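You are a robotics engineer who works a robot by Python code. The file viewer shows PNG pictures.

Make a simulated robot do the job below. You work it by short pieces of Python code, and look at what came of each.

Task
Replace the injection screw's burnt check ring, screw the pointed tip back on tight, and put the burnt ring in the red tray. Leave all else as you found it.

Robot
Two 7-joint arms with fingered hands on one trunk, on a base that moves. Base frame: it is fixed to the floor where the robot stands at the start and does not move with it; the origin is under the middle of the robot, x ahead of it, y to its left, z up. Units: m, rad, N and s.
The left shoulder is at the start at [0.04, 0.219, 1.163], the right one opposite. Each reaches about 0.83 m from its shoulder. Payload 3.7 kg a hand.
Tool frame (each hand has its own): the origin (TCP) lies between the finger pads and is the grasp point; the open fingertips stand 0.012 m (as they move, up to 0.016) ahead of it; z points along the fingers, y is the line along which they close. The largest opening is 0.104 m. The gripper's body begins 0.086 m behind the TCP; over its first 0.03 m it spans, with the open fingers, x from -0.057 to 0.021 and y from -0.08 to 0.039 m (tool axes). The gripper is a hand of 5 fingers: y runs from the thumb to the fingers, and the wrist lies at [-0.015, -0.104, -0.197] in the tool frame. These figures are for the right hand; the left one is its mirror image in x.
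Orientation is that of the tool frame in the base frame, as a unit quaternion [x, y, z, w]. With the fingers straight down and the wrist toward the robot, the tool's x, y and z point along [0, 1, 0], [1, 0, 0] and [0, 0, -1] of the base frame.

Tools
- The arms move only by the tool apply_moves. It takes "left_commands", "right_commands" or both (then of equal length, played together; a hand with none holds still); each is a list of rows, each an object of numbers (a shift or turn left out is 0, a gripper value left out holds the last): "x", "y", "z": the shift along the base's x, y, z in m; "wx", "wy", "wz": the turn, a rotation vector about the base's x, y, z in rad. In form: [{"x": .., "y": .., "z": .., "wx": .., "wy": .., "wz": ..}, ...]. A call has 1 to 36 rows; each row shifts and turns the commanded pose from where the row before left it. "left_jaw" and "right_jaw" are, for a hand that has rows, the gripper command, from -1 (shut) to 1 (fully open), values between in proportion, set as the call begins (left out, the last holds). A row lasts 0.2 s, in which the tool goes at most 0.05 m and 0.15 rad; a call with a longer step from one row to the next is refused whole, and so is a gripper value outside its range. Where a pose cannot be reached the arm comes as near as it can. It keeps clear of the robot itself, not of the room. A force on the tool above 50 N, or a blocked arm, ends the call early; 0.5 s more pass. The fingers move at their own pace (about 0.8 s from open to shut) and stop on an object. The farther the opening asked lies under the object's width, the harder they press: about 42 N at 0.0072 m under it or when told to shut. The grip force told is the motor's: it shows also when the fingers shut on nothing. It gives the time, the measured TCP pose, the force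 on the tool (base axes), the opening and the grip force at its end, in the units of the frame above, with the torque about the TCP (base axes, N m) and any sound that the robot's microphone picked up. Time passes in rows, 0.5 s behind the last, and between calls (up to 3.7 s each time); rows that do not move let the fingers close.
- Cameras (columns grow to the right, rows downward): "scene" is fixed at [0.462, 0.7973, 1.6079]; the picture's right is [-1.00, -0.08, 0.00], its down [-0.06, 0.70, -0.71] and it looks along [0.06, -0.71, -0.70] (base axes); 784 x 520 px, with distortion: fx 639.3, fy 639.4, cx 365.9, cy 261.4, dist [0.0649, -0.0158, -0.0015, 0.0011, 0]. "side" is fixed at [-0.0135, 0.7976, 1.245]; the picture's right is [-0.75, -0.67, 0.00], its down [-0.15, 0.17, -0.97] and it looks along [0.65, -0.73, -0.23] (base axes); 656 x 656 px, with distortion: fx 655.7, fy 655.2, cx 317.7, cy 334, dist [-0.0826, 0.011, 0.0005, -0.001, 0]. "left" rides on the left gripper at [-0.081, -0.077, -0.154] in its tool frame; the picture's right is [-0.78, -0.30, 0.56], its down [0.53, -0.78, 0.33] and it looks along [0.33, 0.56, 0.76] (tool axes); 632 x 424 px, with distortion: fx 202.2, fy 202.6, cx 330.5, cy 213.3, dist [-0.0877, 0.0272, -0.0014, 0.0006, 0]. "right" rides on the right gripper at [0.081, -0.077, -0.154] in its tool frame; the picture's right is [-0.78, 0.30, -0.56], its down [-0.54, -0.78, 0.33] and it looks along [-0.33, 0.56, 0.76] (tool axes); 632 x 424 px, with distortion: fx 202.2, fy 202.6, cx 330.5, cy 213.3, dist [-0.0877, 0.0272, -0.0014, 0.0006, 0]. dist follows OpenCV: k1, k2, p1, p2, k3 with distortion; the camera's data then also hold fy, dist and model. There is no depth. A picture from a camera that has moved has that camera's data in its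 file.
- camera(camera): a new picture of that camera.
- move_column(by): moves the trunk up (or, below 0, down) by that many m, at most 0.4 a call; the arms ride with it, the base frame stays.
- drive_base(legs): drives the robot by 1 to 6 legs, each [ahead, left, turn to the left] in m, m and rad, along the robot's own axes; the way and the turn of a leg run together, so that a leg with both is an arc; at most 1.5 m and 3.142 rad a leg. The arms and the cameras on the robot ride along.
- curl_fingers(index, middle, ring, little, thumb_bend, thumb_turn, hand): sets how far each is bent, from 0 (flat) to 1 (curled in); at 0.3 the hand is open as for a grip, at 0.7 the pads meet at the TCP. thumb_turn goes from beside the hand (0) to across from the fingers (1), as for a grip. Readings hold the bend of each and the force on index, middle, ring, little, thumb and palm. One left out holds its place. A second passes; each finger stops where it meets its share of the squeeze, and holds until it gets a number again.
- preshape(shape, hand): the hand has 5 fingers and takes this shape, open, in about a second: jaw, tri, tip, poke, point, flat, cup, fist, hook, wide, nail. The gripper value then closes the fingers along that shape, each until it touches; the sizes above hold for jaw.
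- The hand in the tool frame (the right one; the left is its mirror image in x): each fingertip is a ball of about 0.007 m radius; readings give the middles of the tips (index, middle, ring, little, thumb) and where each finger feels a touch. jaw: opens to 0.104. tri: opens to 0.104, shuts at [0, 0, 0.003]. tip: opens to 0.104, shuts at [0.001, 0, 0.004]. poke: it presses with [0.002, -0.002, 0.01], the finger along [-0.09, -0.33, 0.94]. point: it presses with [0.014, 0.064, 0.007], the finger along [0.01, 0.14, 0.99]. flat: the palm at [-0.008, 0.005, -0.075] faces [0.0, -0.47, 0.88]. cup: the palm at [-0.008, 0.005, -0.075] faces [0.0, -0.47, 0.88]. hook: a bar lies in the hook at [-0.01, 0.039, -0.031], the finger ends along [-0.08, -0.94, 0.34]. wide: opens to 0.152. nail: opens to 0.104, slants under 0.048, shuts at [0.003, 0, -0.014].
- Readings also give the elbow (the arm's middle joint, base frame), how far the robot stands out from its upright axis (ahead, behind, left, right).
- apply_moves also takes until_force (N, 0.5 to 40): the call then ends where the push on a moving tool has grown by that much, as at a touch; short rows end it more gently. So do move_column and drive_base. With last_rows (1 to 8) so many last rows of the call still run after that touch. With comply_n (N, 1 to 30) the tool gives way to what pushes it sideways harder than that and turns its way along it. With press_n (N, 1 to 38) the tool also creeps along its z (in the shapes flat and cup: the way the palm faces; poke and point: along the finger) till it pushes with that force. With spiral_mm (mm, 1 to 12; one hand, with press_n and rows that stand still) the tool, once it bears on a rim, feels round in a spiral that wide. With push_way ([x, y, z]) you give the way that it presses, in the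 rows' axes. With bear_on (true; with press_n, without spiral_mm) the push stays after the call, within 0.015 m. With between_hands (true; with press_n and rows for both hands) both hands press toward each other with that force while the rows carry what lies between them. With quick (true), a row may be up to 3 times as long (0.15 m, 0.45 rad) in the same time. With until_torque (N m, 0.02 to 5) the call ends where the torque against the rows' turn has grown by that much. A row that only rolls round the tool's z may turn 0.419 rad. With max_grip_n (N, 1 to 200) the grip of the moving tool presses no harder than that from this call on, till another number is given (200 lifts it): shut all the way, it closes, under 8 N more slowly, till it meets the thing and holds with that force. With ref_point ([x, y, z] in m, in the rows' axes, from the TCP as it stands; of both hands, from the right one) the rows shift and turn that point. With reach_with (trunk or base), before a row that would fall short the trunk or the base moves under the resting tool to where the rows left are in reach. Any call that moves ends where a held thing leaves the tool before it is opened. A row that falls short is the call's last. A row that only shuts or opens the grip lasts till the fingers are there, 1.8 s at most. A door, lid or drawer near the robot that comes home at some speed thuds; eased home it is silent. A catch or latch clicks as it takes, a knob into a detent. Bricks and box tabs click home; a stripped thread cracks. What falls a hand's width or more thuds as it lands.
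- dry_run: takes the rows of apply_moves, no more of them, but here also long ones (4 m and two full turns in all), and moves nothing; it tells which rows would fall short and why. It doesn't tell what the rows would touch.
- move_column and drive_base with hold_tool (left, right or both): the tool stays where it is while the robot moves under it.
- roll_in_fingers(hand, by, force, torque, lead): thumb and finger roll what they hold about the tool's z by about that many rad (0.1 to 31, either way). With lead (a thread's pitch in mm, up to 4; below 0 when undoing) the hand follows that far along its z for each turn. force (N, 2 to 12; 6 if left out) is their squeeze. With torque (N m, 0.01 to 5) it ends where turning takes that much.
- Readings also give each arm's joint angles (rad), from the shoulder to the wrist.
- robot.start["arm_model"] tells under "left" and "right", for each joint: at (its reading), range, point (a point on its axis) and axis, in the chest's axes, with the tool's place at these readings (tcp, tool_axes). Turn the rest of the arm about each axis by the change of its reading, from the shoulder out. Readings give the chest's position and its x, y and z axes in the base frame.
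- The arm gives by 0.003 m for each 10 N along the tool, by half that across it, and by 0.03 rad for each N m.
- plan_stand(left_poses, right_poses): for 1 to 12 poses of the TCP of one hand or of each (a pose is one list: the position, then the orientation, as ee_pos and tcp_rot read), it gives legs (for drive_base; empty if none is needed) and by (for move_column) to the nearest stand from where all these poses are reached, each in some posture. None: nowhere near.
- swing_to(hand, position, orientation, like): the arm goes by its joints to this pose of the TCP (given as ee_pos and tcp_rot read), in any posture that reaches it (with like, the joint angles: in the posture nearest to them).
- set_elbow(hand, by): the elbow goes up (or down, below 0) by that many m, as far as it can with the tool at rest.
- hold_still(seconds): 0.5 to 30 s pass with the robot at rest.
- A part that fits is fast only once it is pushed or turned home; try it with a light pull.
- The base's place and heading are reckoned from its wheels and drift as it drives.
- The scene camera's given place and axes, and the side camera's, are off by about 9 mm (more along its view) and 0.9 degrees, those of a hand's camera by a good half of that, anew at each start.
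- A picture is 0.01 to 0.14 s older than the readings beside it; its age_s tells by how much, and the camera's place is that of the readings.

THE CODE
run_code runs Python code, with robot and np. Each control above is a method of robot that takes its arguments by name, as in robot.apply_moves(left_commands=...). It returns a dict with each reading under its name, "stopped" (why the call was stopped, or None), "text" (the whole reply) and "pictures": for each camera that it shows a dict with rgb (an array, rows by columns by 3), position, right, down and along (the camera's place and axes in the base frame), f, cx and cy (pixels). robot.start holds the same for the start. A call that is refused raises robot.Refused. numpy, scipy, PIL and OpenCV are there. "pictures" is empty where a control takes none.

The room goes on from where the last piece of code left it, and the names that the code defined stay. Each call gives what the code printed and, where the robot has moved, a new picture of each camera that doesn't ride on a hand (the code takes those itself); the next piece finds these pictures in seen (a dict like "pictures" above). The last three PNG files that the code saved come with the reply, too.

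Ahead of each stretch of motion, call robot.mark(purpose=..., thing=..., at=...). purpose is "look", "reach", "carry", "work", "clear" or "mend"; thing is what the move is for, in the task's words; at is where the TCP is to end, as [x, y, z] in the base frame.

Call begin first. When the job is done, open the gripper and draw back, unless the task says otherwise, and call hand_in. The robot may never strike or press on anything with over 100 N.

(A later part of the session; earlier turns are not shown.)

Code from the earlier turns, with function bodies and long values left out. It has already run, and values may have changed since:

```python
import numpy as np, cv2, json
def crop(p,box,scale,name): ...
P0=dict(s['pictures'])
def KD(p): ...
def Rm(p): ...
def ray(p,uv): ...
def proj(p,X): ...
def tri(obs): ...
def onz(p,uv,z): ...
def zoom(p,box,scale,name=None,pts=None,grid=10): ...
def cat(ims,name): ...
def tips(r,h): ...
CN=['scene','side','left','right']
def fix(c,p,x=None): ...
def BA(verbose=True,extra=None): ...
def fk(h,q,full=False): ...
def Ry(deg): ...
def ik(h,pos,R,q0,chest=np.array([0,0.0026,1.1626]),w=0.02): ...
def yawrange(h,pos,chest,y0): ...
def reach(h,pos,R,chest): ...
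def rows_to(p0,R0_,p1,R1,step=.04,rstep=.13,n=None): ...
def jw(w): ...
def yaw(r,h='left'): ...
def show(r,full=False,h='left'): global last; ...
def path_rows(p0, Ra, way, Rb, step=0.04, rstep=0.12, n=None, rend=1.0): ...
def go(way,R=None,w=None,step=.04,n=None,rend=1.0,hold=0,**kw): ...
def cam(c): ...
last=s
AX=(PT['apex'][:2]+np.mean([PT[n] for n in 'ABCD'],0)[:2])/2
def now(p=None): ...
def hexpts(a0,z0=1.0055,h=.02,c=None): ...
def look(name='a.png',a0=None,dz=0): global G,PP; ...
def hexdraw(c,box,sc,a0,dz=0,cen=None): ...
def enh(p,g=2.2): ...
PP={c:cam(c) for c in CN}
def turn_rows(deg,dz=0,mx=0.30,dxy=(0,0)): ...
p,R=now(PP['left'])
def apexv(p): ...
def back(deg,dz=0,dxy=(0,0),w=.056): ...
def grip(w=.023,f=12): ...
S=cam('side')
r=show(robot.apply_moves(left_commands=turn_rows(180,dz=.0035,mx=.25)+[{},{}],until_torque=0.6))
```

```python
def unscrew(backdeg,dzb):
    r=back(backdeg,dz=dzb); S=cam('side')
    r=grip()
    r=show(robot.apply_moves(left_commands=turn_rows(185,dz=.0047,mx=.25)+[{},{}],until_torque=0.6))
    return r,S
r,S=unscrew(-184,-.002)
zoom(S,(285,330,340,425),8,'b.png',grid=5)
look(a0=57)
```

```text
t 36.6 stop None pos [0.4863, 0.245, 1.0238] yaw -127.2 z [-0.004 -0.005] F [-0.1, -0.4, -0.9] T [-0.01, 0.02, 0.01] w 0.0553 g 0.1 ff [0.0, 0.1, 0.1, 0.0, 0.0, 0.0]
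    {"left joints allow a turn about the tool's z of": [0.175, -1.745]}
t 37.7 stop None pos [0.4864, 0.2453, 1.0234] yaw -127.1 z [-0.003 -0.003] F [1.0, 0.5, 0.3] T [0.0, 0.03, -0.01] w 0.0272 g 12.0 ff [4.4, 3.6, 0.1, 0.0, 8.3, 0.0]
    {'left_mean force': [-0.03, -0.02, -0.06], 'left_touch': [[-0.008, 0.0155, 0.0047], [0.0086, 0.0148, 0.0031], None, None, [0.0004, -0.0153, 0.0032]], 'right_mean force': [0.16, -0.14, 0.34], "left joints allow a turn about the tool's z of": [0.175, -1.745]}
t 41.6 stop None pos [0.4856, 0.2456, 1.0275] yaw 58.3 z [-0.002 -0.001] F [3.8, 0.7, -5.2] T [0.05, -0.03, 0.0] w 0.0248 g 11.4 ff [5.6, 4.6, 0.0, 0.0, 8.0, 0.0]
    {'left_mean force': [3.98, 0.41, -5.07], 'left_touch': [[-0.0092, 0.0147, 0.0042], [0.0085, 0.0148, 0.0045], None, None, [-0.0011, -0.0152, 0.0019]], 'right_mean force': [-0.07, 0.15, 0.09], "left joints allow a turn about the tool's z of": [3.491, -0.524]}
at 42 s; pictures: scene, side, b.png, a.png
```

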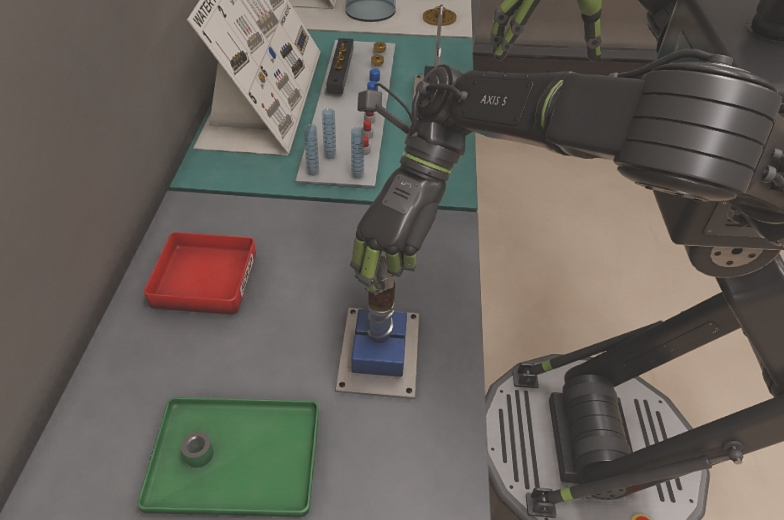

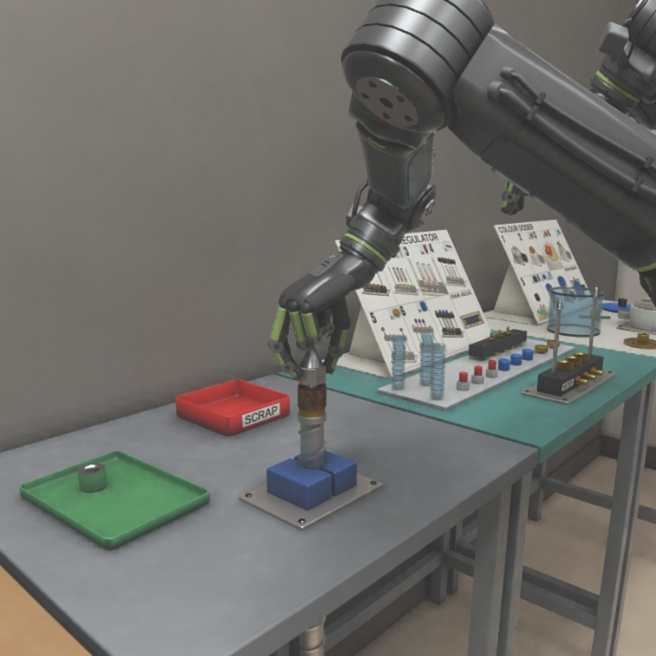

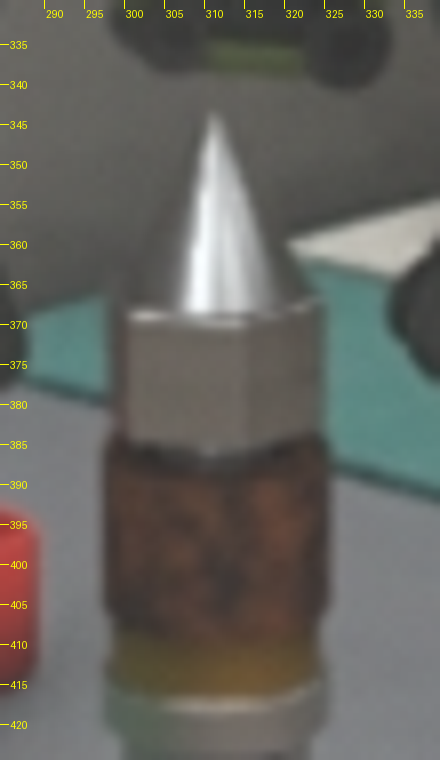

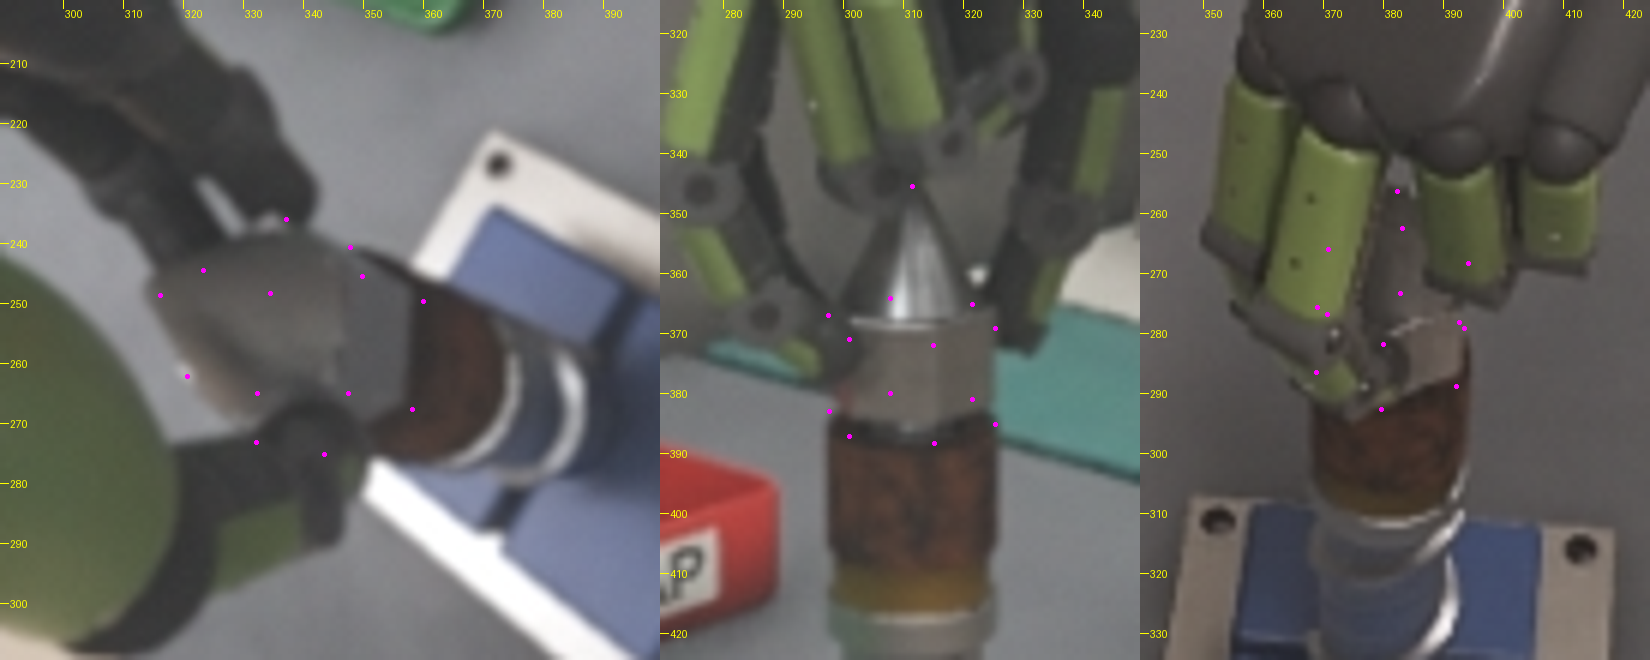

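```python
def unscrew(backdeg=-181,dzb=-.0036,fwd=181):
    r=back(backdeg,dz=dzb); S=cam('side')
    r=grip()
    r=show(robot.apply_moves(left_commands=turn_rows(fwd,dz=.0047,mx=.25)+[{},{}],until_torque=0.6))
    return r,S
NS=3; ims=[]
for i in range(3):
    r,S=unscrew(); NS+=1
    ims.append(zoom(S,(285,330,340,425),6,grid=5))
    if r['stopped'] or r['left_mean force'][2]>-3.2: break
print('strokes',NS)
cat(ims,'b.png')
look(a0=58)
```

```text
t 46.1 stop None pos [0.486, 0.2462, 1.0259] yaw -123.2 z [ 0.001 -0.002] F [-0.2, 0.2, 0.1] T [-0.02, -0.02, 0.02] w 0.0562 g 0.1 ff [0.0, 0.0, 0.1, 0.0, 0.0, 0.0]
    {"left joints allow a turn about the tool's z of": [0.175, -1.745]}
t 47.6 stop None pos [0.4856, 0.246, 1.0249] yaw -123.2 z [ 0.004 -0.001] F [-0.5, 0.5, 0.1] T [-0.02, 0.02, -0.01] w 0.0249 g 10.9 ff [4.6, 4.9, 0.1, 0.0, 10.0, 0.0]
    {'left_mean force': [-0.12, 0.14, 0.01], 'left_touch': [[-0.0064, 0.0137, 0.0039], [0.0095, 0.0136, 0.004], None, None, [0.0005, -0.0156, 0.0036]], 'right_mean force': [0.18, -0.01, -0.04], "left joints allow a turn about the tool's z of": [0.175, -1.745]}
t 51.5 stop None pos [0.4887, 0.2466, 1.0288] yaw 58.1 z [ 0.005 -0.004] F [4.8, -0.6, -3.6] T [-0.01, -0.02, -0.03] w 0.0248 g 11.4 ff [4.9, 4.0, 0.0, 0.0, 6.2, 0.0]
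    {'left_mean force': [4.74, -0.32, -4.0], 'left_touch': [[-0.0063, 0.0152, 0.0041], [0.0093, 0.0136, 0.0042], None, None, [0.0004, -0.0148, 0.0032]], 'right_mean force': [-0.11, 0.28, 0.07], "left joints allow a turn about the tool's z of": [3.491, -0.524]}
t 56.0 stop None pos [0.484, 0.2462, 1.0271] yaw -123.1 z [-0.005 -0.009] F [0.4, -0.8, -0.2] T [0.01, -0.03, 0.06] w 0.0558 g 0.0 ff [0.0, 0.1, 0.1, 0.1, 0.0, 0.0]
    {"left joints allow a turn about the tool's z of": [0.175, -1.745]}
t 57.3 stop None pos [0.4845, 0.246, 1.0275] yaw -122.9 z [-0.004 -0.007] F [-1.4, -0.3, -0.2] T [-0.04, 0.03, -0.03] w 0.0266 g 8.4 ff [3.5, 2.4, 0.1, 0.1, 5.2, 0.0]
    {'left_mean force': [0.02, -0.04, -0.11], 'left_touch': [[-0.006, 0.0142, 0.0039], [0.0084, 0.0131, 0.0037], None, None, [0.0, -0.0161, 0.0029]], 'right_mean force': [0.15, 0.16, 0.12], "left joints allow a turn about the tool's z of": [0.175, -1.745]}
t 60.8 stop None pos [0.4888, 0.2459, 1.0306] yaw 57.8 z [ 0.007 -0.004] F [6.6, -1.3, -5.4] T [-0.04, -0.01, 0.0] w 0.0246 g 9.6 ff [5.5, 4.2, 0.0, 0.0, 6.3, 0.0]
    {'left_mean force': [6.36, -0.81, -4.95], 'left_touch': [[-0.0065, 0.0162, 0.0042], [0.0074, 0.0143, 0.0038], None, None, [-0.0006, -0.0151, 0.0035]], 'right_mean force': [-0.12, 0.06, -0.05], "left joints allow a turn about the tool's z of": [3.491, -0.524]}
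t 66.2 stop None pos [0.4851, 0.2446, 1.0297] yaw -123.0 z [-0.002 -0.008] F [0.2, -0.3, -0.2] T [0.0, 0.01, 0.01] w 0.0563 g 0.1 ff [0.0, 0.1, 0.0, 0.0, 0.0, 0.0]
    {"left joints allow a turn about the tool's z of": [0.175, -1.745]}
t 67.7 stop None pos [0.4867, 0.2456, 1.0292] yaw -122.9 z [-0.005 -0.009] F [-1.2, -0.4, -0.3] T [-0.02, 0.02, -0.01] w 0.0284 g 9.0 ff [2.8, 2.6, 0.0, 0.1, 5.7, 0.1]
    {'left_mean force': [-0.07, 0.2, -0.05], 'left_touch': [[-0.0052, 0.0153, 0.0038], [0.0077, 0.0128, 0.0028], None, None, [0.0012, -0.0156, 0.0021]], 'right_mean force': [-0.12, 0.22, 0.0], "left joints allow a turn about the tool's z of": [0.175, -1.745]}
t 71.2 stop None pos [0.487, 0.2443, 1.032] yaw 58.2 z [0.002 0.001] F [5.4, 0.6, -7.7] T [-0.01, -0.02, -0.04] w 0.0254 g 11.9 ff [6.4, 6.3, 0.0, 0.0, 8.8, 0.1]
    {'left_mean force': [4.68, 0.32, -7.21], 'left_touch': [[-0.0056, 0.0159, 0.0033], [0.0074, 0.0152, 0.0038], None, None, [-0.0014, -0.0138, 0.0037]], 'right_mean force': [-0.17, -0.11, 0.2], "left joints allow a turn about the tool's z of": [3.491, -0.524]}
strokes 6
at 71 s; pictures: scene, side, b.png, a.png
```

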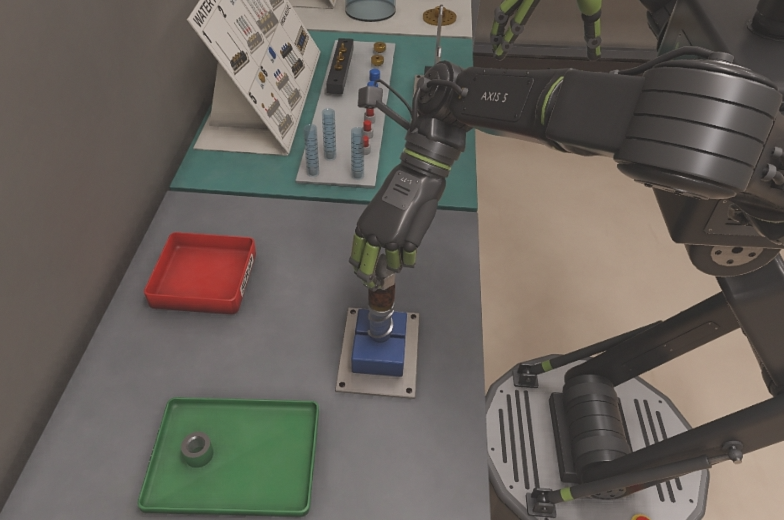

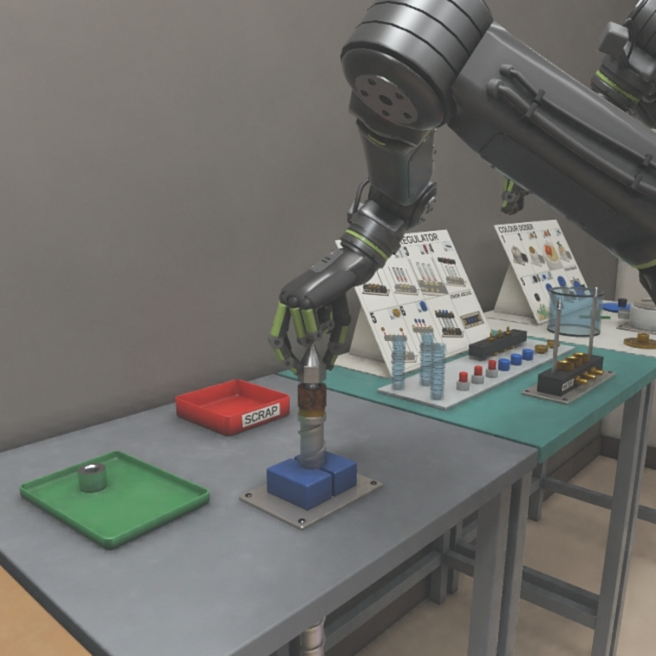

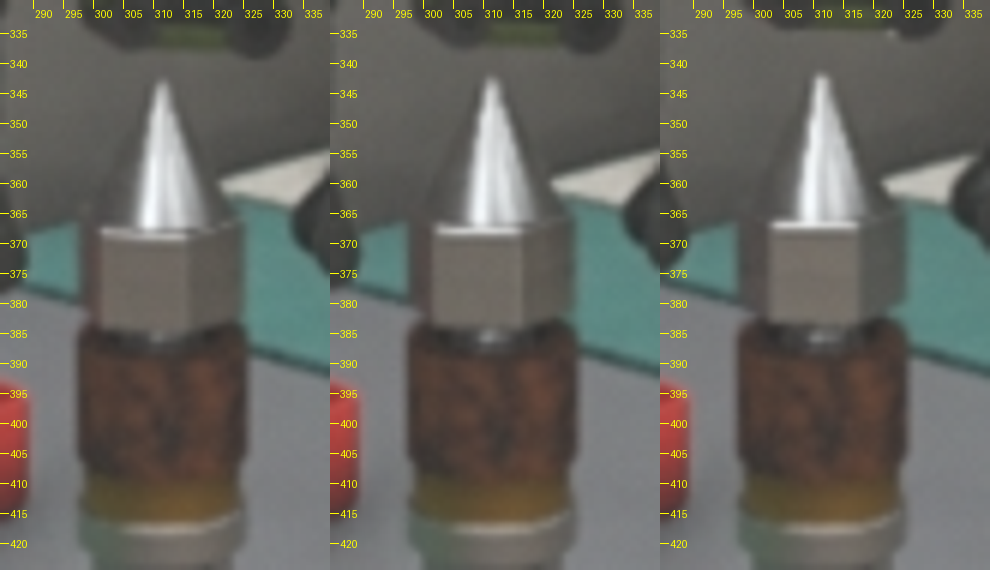

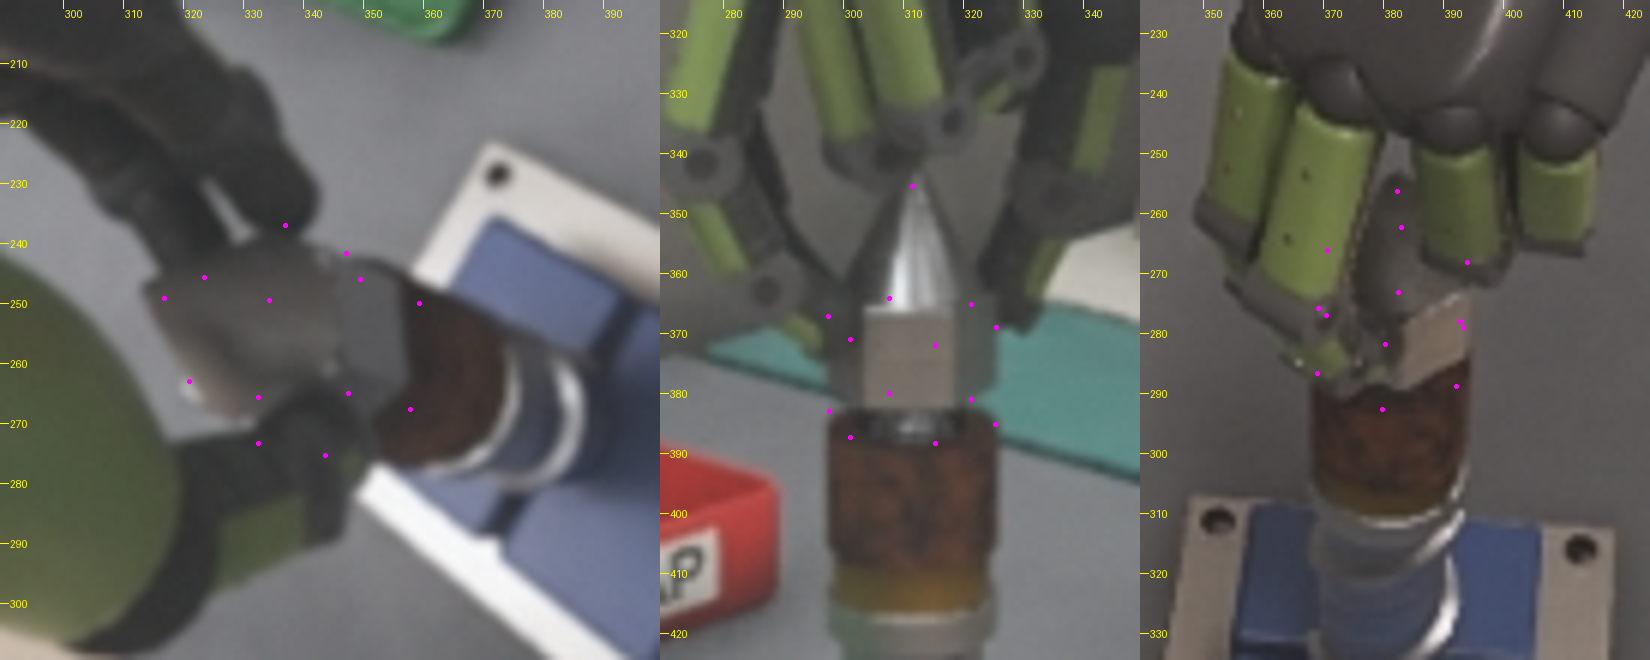

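```python
ims=[]
def unscrew(backdeg,dzb,fwd):
    global zerr
    r=back(backdeg,dz=dzb); S=cam('side')
    zerr=r['left_ee_pos'][2]-(1.0205+.001*NS+.0002)
    r=grip()
    r=show(robot.apply_moves(left_commands=turn_rows(fwd,dz=.0045,mx=.25)+[{},{}],until_torque=0.6))
    return r,S
zerr=.004
for i in range(2):
    r,S=unscrew(-170 if i==0 else -178,-.0044-zerr,178); NS+=1; print('zerr',zerr)
    ims.append(zoom(S,(285,330,340,425),6,grid=5))
    if r['stopped'] or r['left_mean force'][2]>-3.0: break
print('strokes',NS)
cat(ims,'b.png')
look(a0=68)
```

```text
t 76.3 stop None pos [0.4852, 0.2456, 1.0251] yaw -112.3 z [-0.002 -0.008] F [-0.6, -0.6, -1.0] T [-0.04, -0.01, 0.02] w 0.0557 g 0.2 ff [0.1, 0.0, 0.0, 0.0, 0.0, 0.0]
    {"left joints allow a turn about the tool's z of": [0.524, -1.571]}
t 77.8 stop None pos [0.485, 0.2459, 1.0251] yaw -112.0 z [-0.003 -0.007] F [-1.5, -0.4, 0.4] T [-0.04, 0.01, 0.01] w 0.0269 g 12.0 ff [5.1, 5.3, 0.0, 0.0, 9.4, 0.1]
    {'left_mean force': [-0.26, -0.48, -0.03], 'left_touch': [[-0.0069, 0.0152, 0.0042], [0.009, 0.0146, 0.0028], None, None, [-0.0003, -0.0158, 0.0016]], 'right_mean force': [0.15, 0.04, 0.03], "left joints allow a turn about the tool's z of": [0.524, -1.571]}
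t 81.3 stop None pos [0.4869, 0.2475, 1.0273] yaw 66.3 z [ 0.002 -0.002] F [5.6, 0.6, -6.7] T [-0.03, 0.0, -0.04] w 0.0252 g 12.1 ff [5.7, 5.1, 0.0, 0.1, 8.3, 0.0]
    {'left_mean force': [4.88, -0.28, -6.83], 'left_touch': [[-0.0088, 0.0151, 0.0036], [0.0095, 0.0144, 0.0033], None, None, [0.0009, -0.0147, 0.0022]], 'right_mean force': [0.05, -0.38, -0.16], "left joints allow a turn about the tool's z of": [3.491, -0.349]}
zerr -0.0016000000000000458
t 85.8 stop None pos [0.4853, 0.2449, 1.0263] yaw -112.1 z [-0.001 -0.004] F [-0.1, -0.2, -0.6] T [0.01, 0.01, -0.03] w 0.0561 g 0.1 ff [0.1, 0.0, 0.0, 0.0, 0.0, 0.1]
    {"left joints allow a turn about the tool's z of": [0.524, -1.571]}
t 87.3 stop None pos [0.4853, 0.2448, 1.026] yaw -112.0 z [-0.001 -0.004] F [-1.0, -0.7, -0.2] T [-0.02, 0.01, 0.0] w 0.0247 g 10.8 ff [5.3, 6.4, 0.1, 0.2, 10.5, 0.0]
    {'left_mean force': [-0.35, -0.3, -0.06], 'left_touch': [[-0.007, 0.0142, 0.0033], [0.0087, 0.0141, 0.0042], None, None, [-0.0003, -0.0158, 0.0027]], 'right_mean force': [-0.08, 0.22, 0.01], "left joints allow a turn about the tool's z of": [0.524, -1.571]}
t 91.0 stop None pos [0.4865, 0.2465, 1.0305] yaw 66.3 z [-0.    -0.002] F [4.0, 0.8, -2.0] T [0.01, -0.04, 0.01] w 0.0257 g 12.1 ff [4.6, 4.4, 0.0, 0.1, 6.2, 0.0]
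    {'left_mean force': [3.5, 1.19, -1.37], 'left_touch': [[-0.008, 0.0139, 0.0038], [0.0077, 0.0124, 0.0039], None, None, [-0.0008, -0.0159, 0.0029]], 'right_mean force': [0.2, 0.26, -0.17], "left joints allow a turn about the tool's z of": [3.491, -0.349]}
zerr -0.0013999999999998458
strokes 8
at 91 s; pictures: scene, side, b.png, a.png
```

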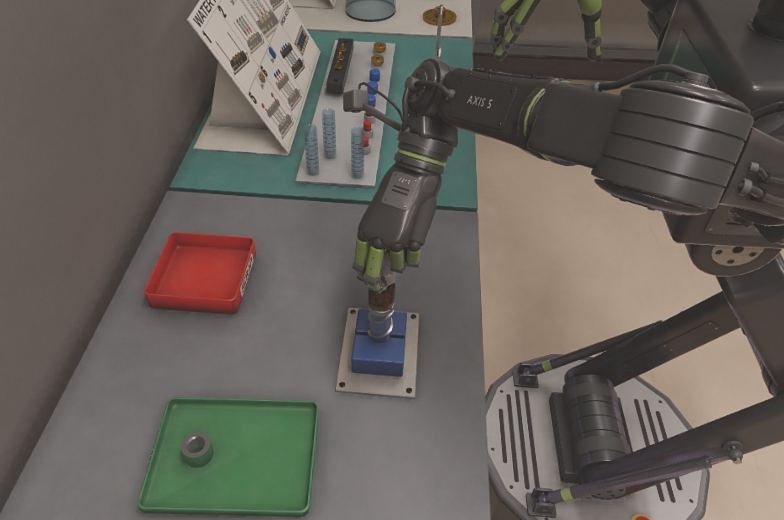

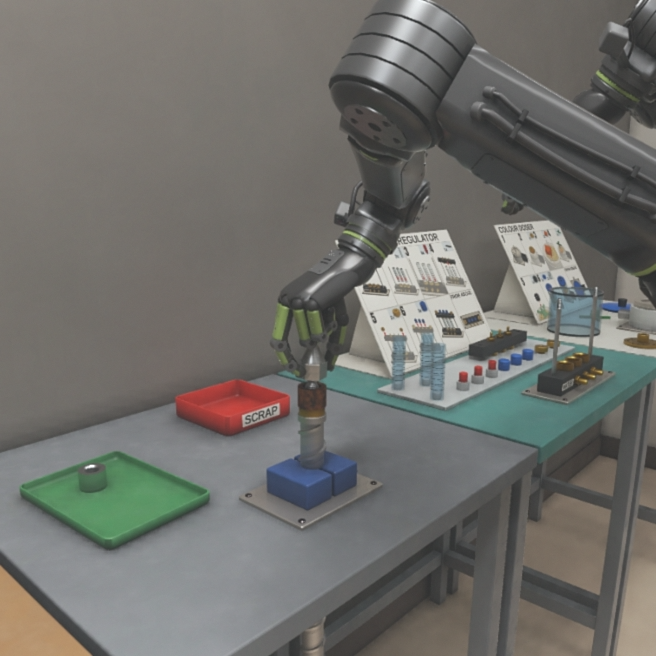

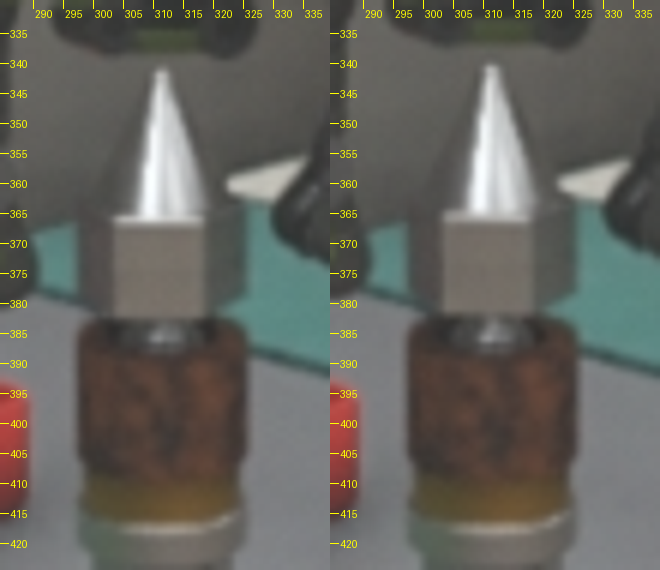

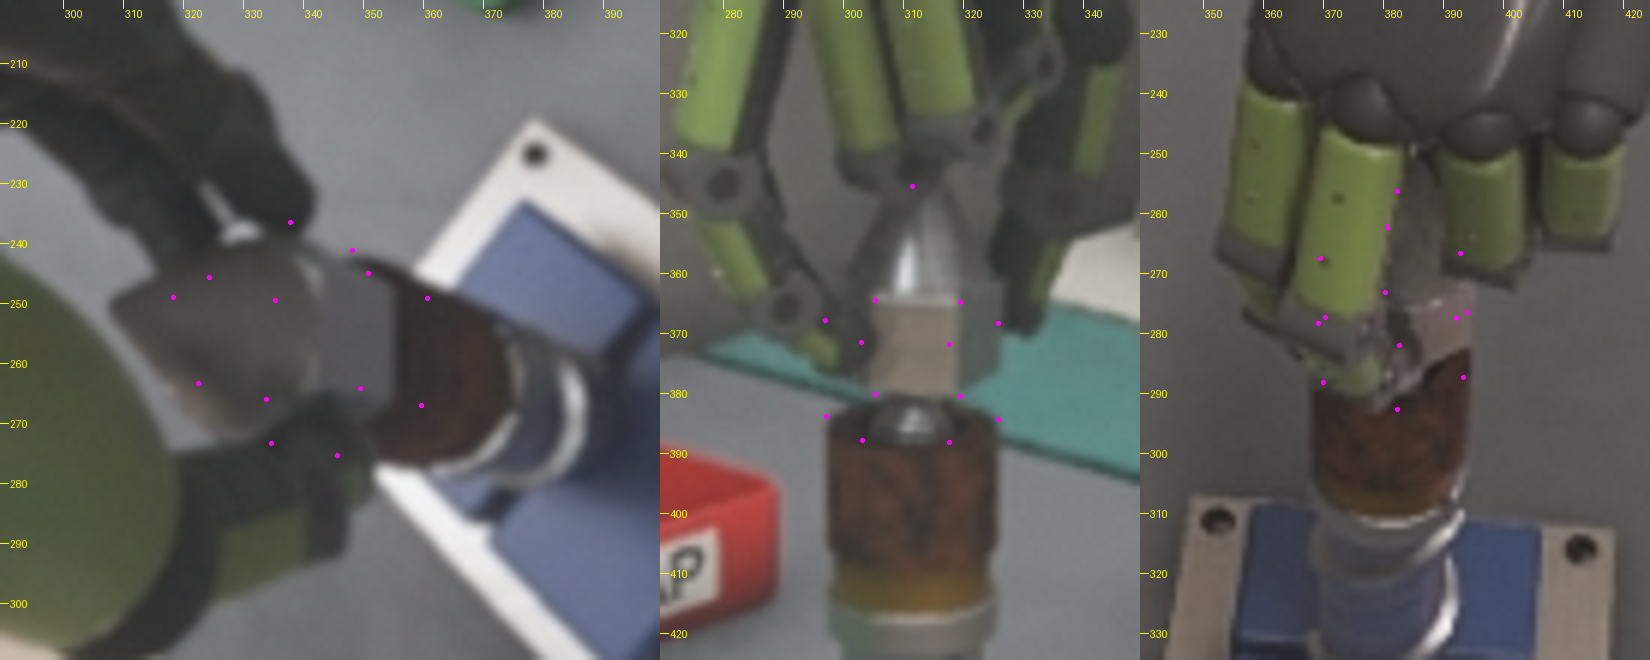

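```python
robot.mark(purpose='carry',thing='pointed tip',at=[.486,.246,1.075])
r=show(robot.apply_moves(left_commands=[{'z':d} for d in (.002,.003,.005,.006,.007,.008,.008,.005)]+[{},{}],until_force=6))
print(r['left_fingertips'])
PP={c:cam(c) for c in CN}; G={c:fix(c,PP[c]) for c in CN}
cat([zoom(G['left'],(290,200,410,320),7),zoom(G['side'],(275,295,350,425),8,grid=5),zoom(G['scene'],(345,215,425,335),7)],'a.png')
```

```text
t 93.6 stop None pos [0.4856, 0.2455, 1.0757] yaw 65.9 z [-0.005 -0.005] F [-0.9, -0.6, -1.7] T [0.01, 0.01, -0.02] w 0.0256 g 12.0 ff [4.5, 5.6, 0.0, 0.0, 10.1, 0.0]
    {'left_mean force': [-0.22, 0.03, -0.87], 'left_touch': [[-0.0069, 0.0127, 0.0041], [0.008, 0.0136, 0.0035], None, None, [-0.0001, -0.017, 0.0027]], 'right_mean force': [-0.13, -0.43, -0.24], "left joints allow a turn about the tool's z of": [3.665, -0.349]}
[[-0.0091, 0.0186, 0.0042], [0.0076, 0.0179, 0.0037], [0.0255, -0.004, -0.0668], [0.0365, -0.0066, -0.0687], [0.0004, -0.0223, 0.0029]]
at 94 s; pictures: scene, side, a.png
```

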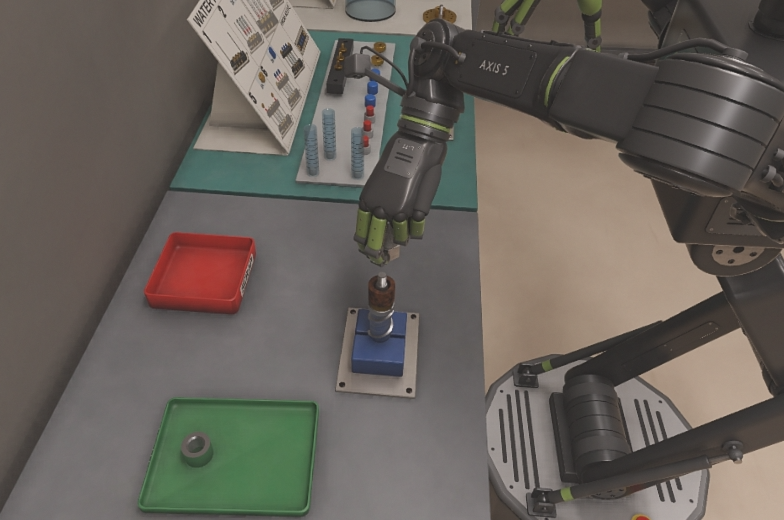

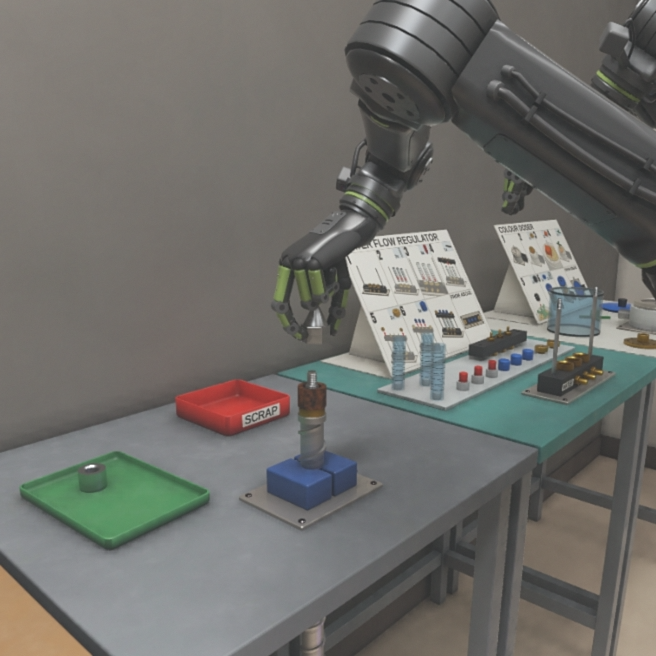

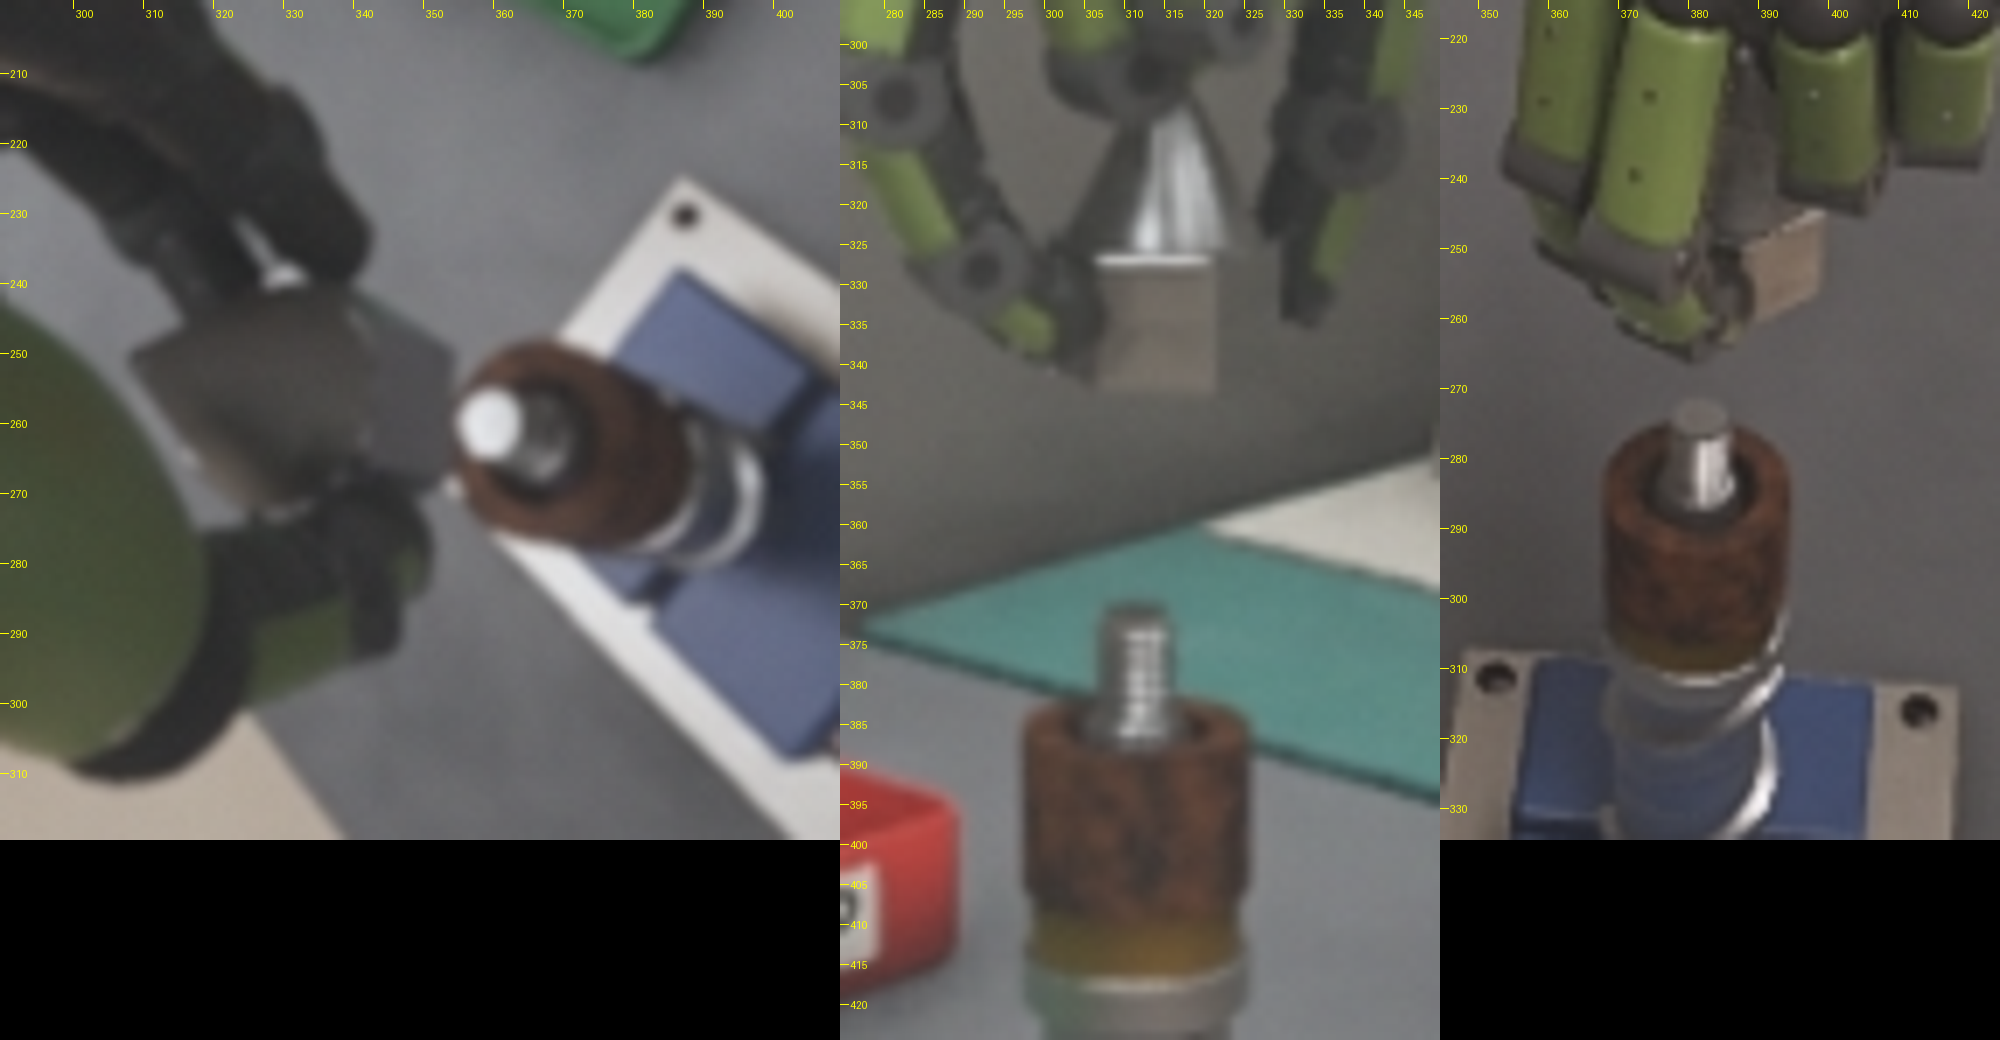

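```python
PSTUD=dict(PP)
robot.mark(purpose='carry',thing='pointed tip',at=[.615,.40,.8815])
r=go([[.60,.385,1.05],[.615,.40,.96],[.615,.40,.892]],Ry(25),rend=.8)
r=show(robot.apply_moves(left_commands=[{'z':-.002}]*10,until_force=2.0))
print(r['left_fingertips'])
PP={c:cam(c) for c in CN}; G={c:fix(c,PP[c]) for c in CN}
u=proj(G['side'],r['left_ee_pos'])[0].astype(int); v=proj(G['scene'],r['left_ee_pos'])[0].astype(int)
cat([zoom(G['left'],(280,180,410,320),6),zoom(G['side'],(u[0]-60,u[1]-70,u[0]+50,u[1]+50),7)],'a.png')
```

```text
t 96.8 stop None pos [0.6148, 0.3994, 0.8921] yaw 25.5 z [0.004 0.002] F [-0.1, -0.4, -1.3] T [-0.02, -0.02, 0.02] w 0.0249 g 8.8 ff [3.6, 4.5, 0.0, 0.1, 8.3, 0.0]
    {'left_touch': [[-0.0061, 0.0138, 0.004], [0.0089, 0.0131, 0.0039], None, None, [0.0001, -0.0175, 0.0021]], "left joints allow a turn about the tool's z of": [0.349, -0.349]}
t 98.8 stop stopped in row 8 (left hand): the force on the tool changed by as much as was asked; the commanded pose now lies on the row's line, as far along as the tool got pos [0.6152, 0.3989, 0.879] yaw 25.5 z [0.003 0.005] F [-0.1, -0.4, 0.8] T [0.03, 0.0, 0.0] w 0.0225 g 11.9 ff [5.6, 6.1, 0.1, 0.0, 11.7, 0.0]
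    {'left_touch': [[-0.0062, 0.0141, 0.0037], [0.0081, 0.0129, 0.0033], None, None, [0.0, -0.0165, 0.0032]], "left joints allow a turn about the tool's z of": [0.175, -0.175], 'stopped in row 8 (left hand)': "the force on the tool changed by as much as was asked; the commanded pose now lies on the row's line, as far along as the tool got"}
[[-0.0091, 0.0186, 0.0042], [0.0074, 0.0171, 0.0045], [0.0255, -0.004, -0.0668], [0.0365, -0.0066, -0.0687], [0.0004, -0.0223, 0.0029]]
at 99 s; pictures: scene, side, a.png
```

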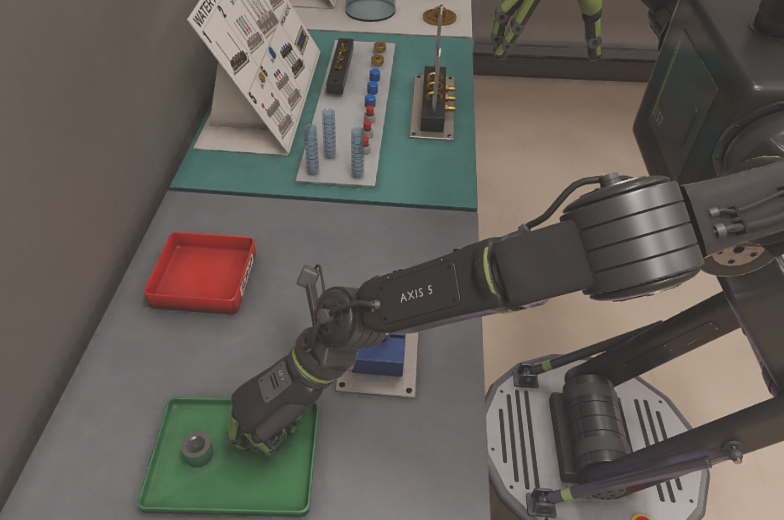

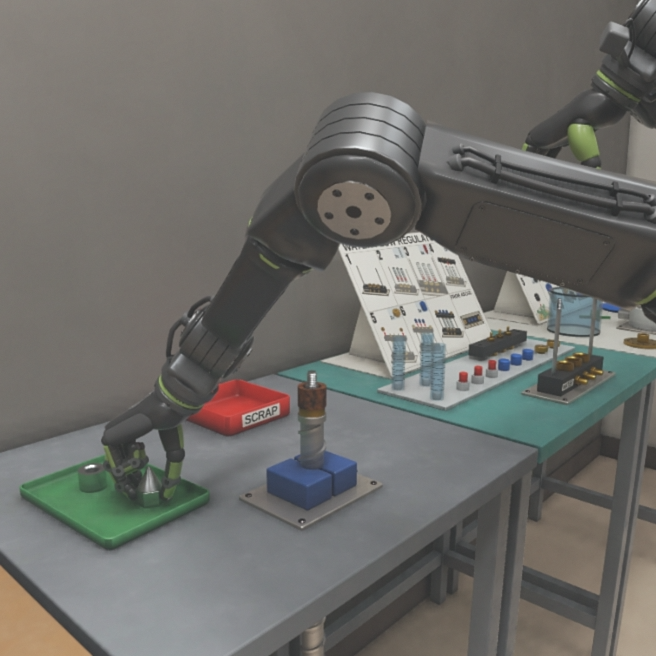

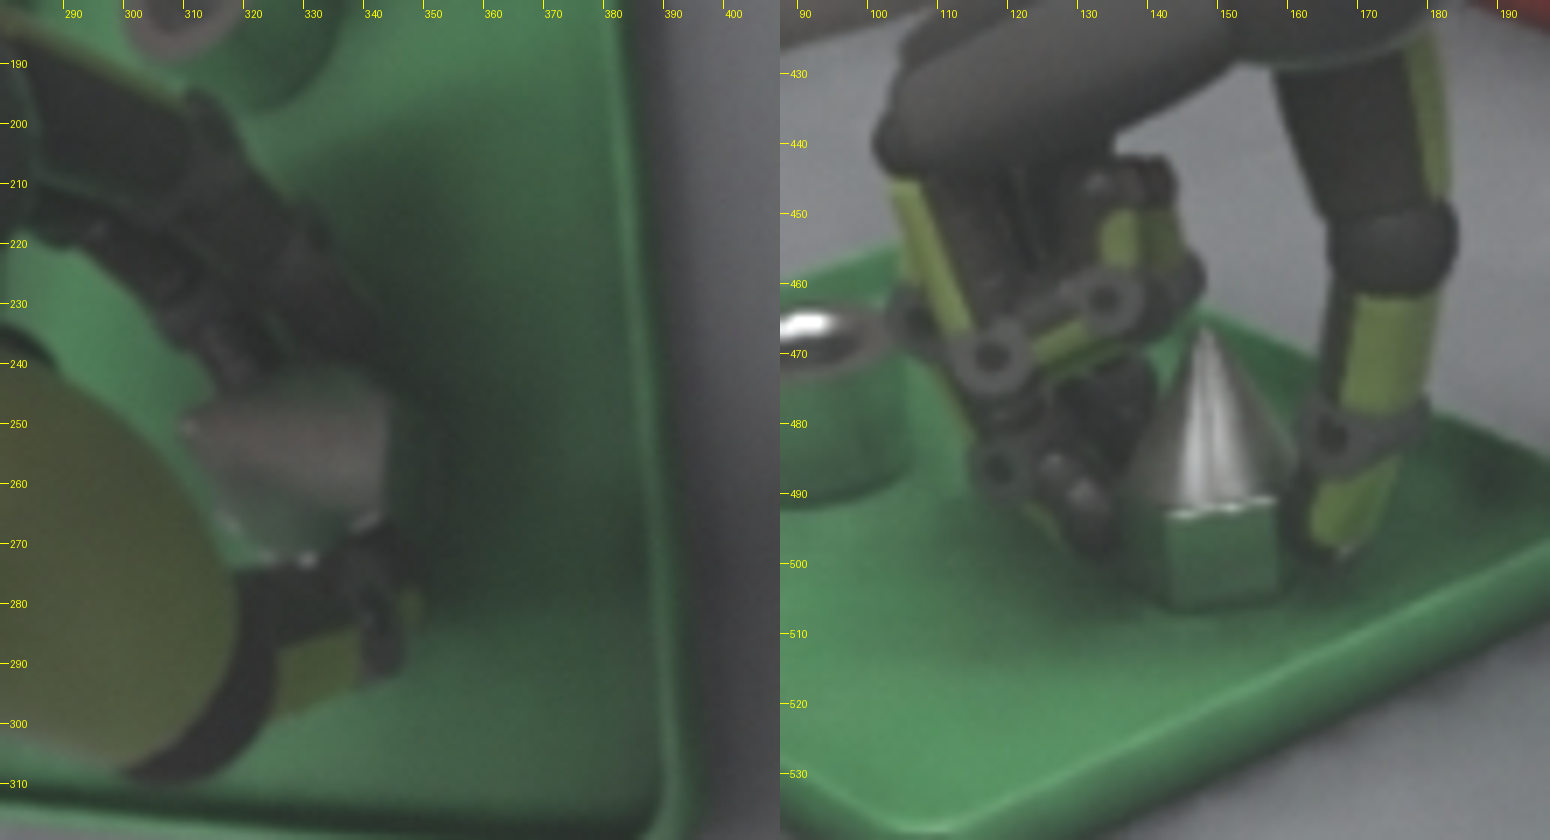

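```python
TIPPOSE=(np.array(last['left_ee_pos']),yaw(last)); PTRAY=dict(PP)
robot.mark(purpose='clear',thing='pointed tip',at=[.615,.40,.95])
r=show(robot.apply_moves(left_commands=[{},{},{'z':.006},{'z':.016},{'z':.025},{'z':.02}],left_jaw=jw(.054)))
PT2={c:cam(c) for c in CN}; rT2=r
robot.mark(purpose='reach',thing='burnt check ring',at=[AX[0],AX[1],.9975])
r=go([[.60,.385,1.02],[.50,.262,1.075],[AX[0],AX[1],1.055],[AX[0],AX[1],.9975]],Ry(-8),rend=.7,step=.035,hold=1)
PP={c:cam(c) for c in CN}; G={c:fix(c,PP[c]) for c in CN}
cat([zoom(G['left'],(290,200,400,310),6),zoom(G['side'],(270,335,350,445),6),zoom(G['scene'],(340,235,425,345),6)],'a.png')
zoom(PT2['left'],(280,140,430,320),6,'b.png')
```

```text
t 101.3 stop None pos [0.6145, 0.3989, 0.9478] yaw 25.3 z [0.005 0.004] F [0.1, -0.3, 0.3] T [0.02, 0.02, 0.0] w 0.0544 g 0.0 ff [0.1, 0.1, 0.0, 0.1, 0.1, 0.0]
    {"left joints allow a turn about the tool's z of": [0.524, -0.698]}
t 104.7 stop None pos [0.4863, 0.2474, 0.9955] yaw -8.3 z [ 0.003 -0.003] F [0.1, -0.3, 0.4] T [0.01, -0.01, -0.03] w 0.0544 g 0.0 ff [0.0, 0.0, 0.0, 0.0, 0.0, 0.0]
    {"left joints allow a turn about the tool's z of": [0.175, -1.571]}
at 105 s; pictures: scene, side, a.png, b.png
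```

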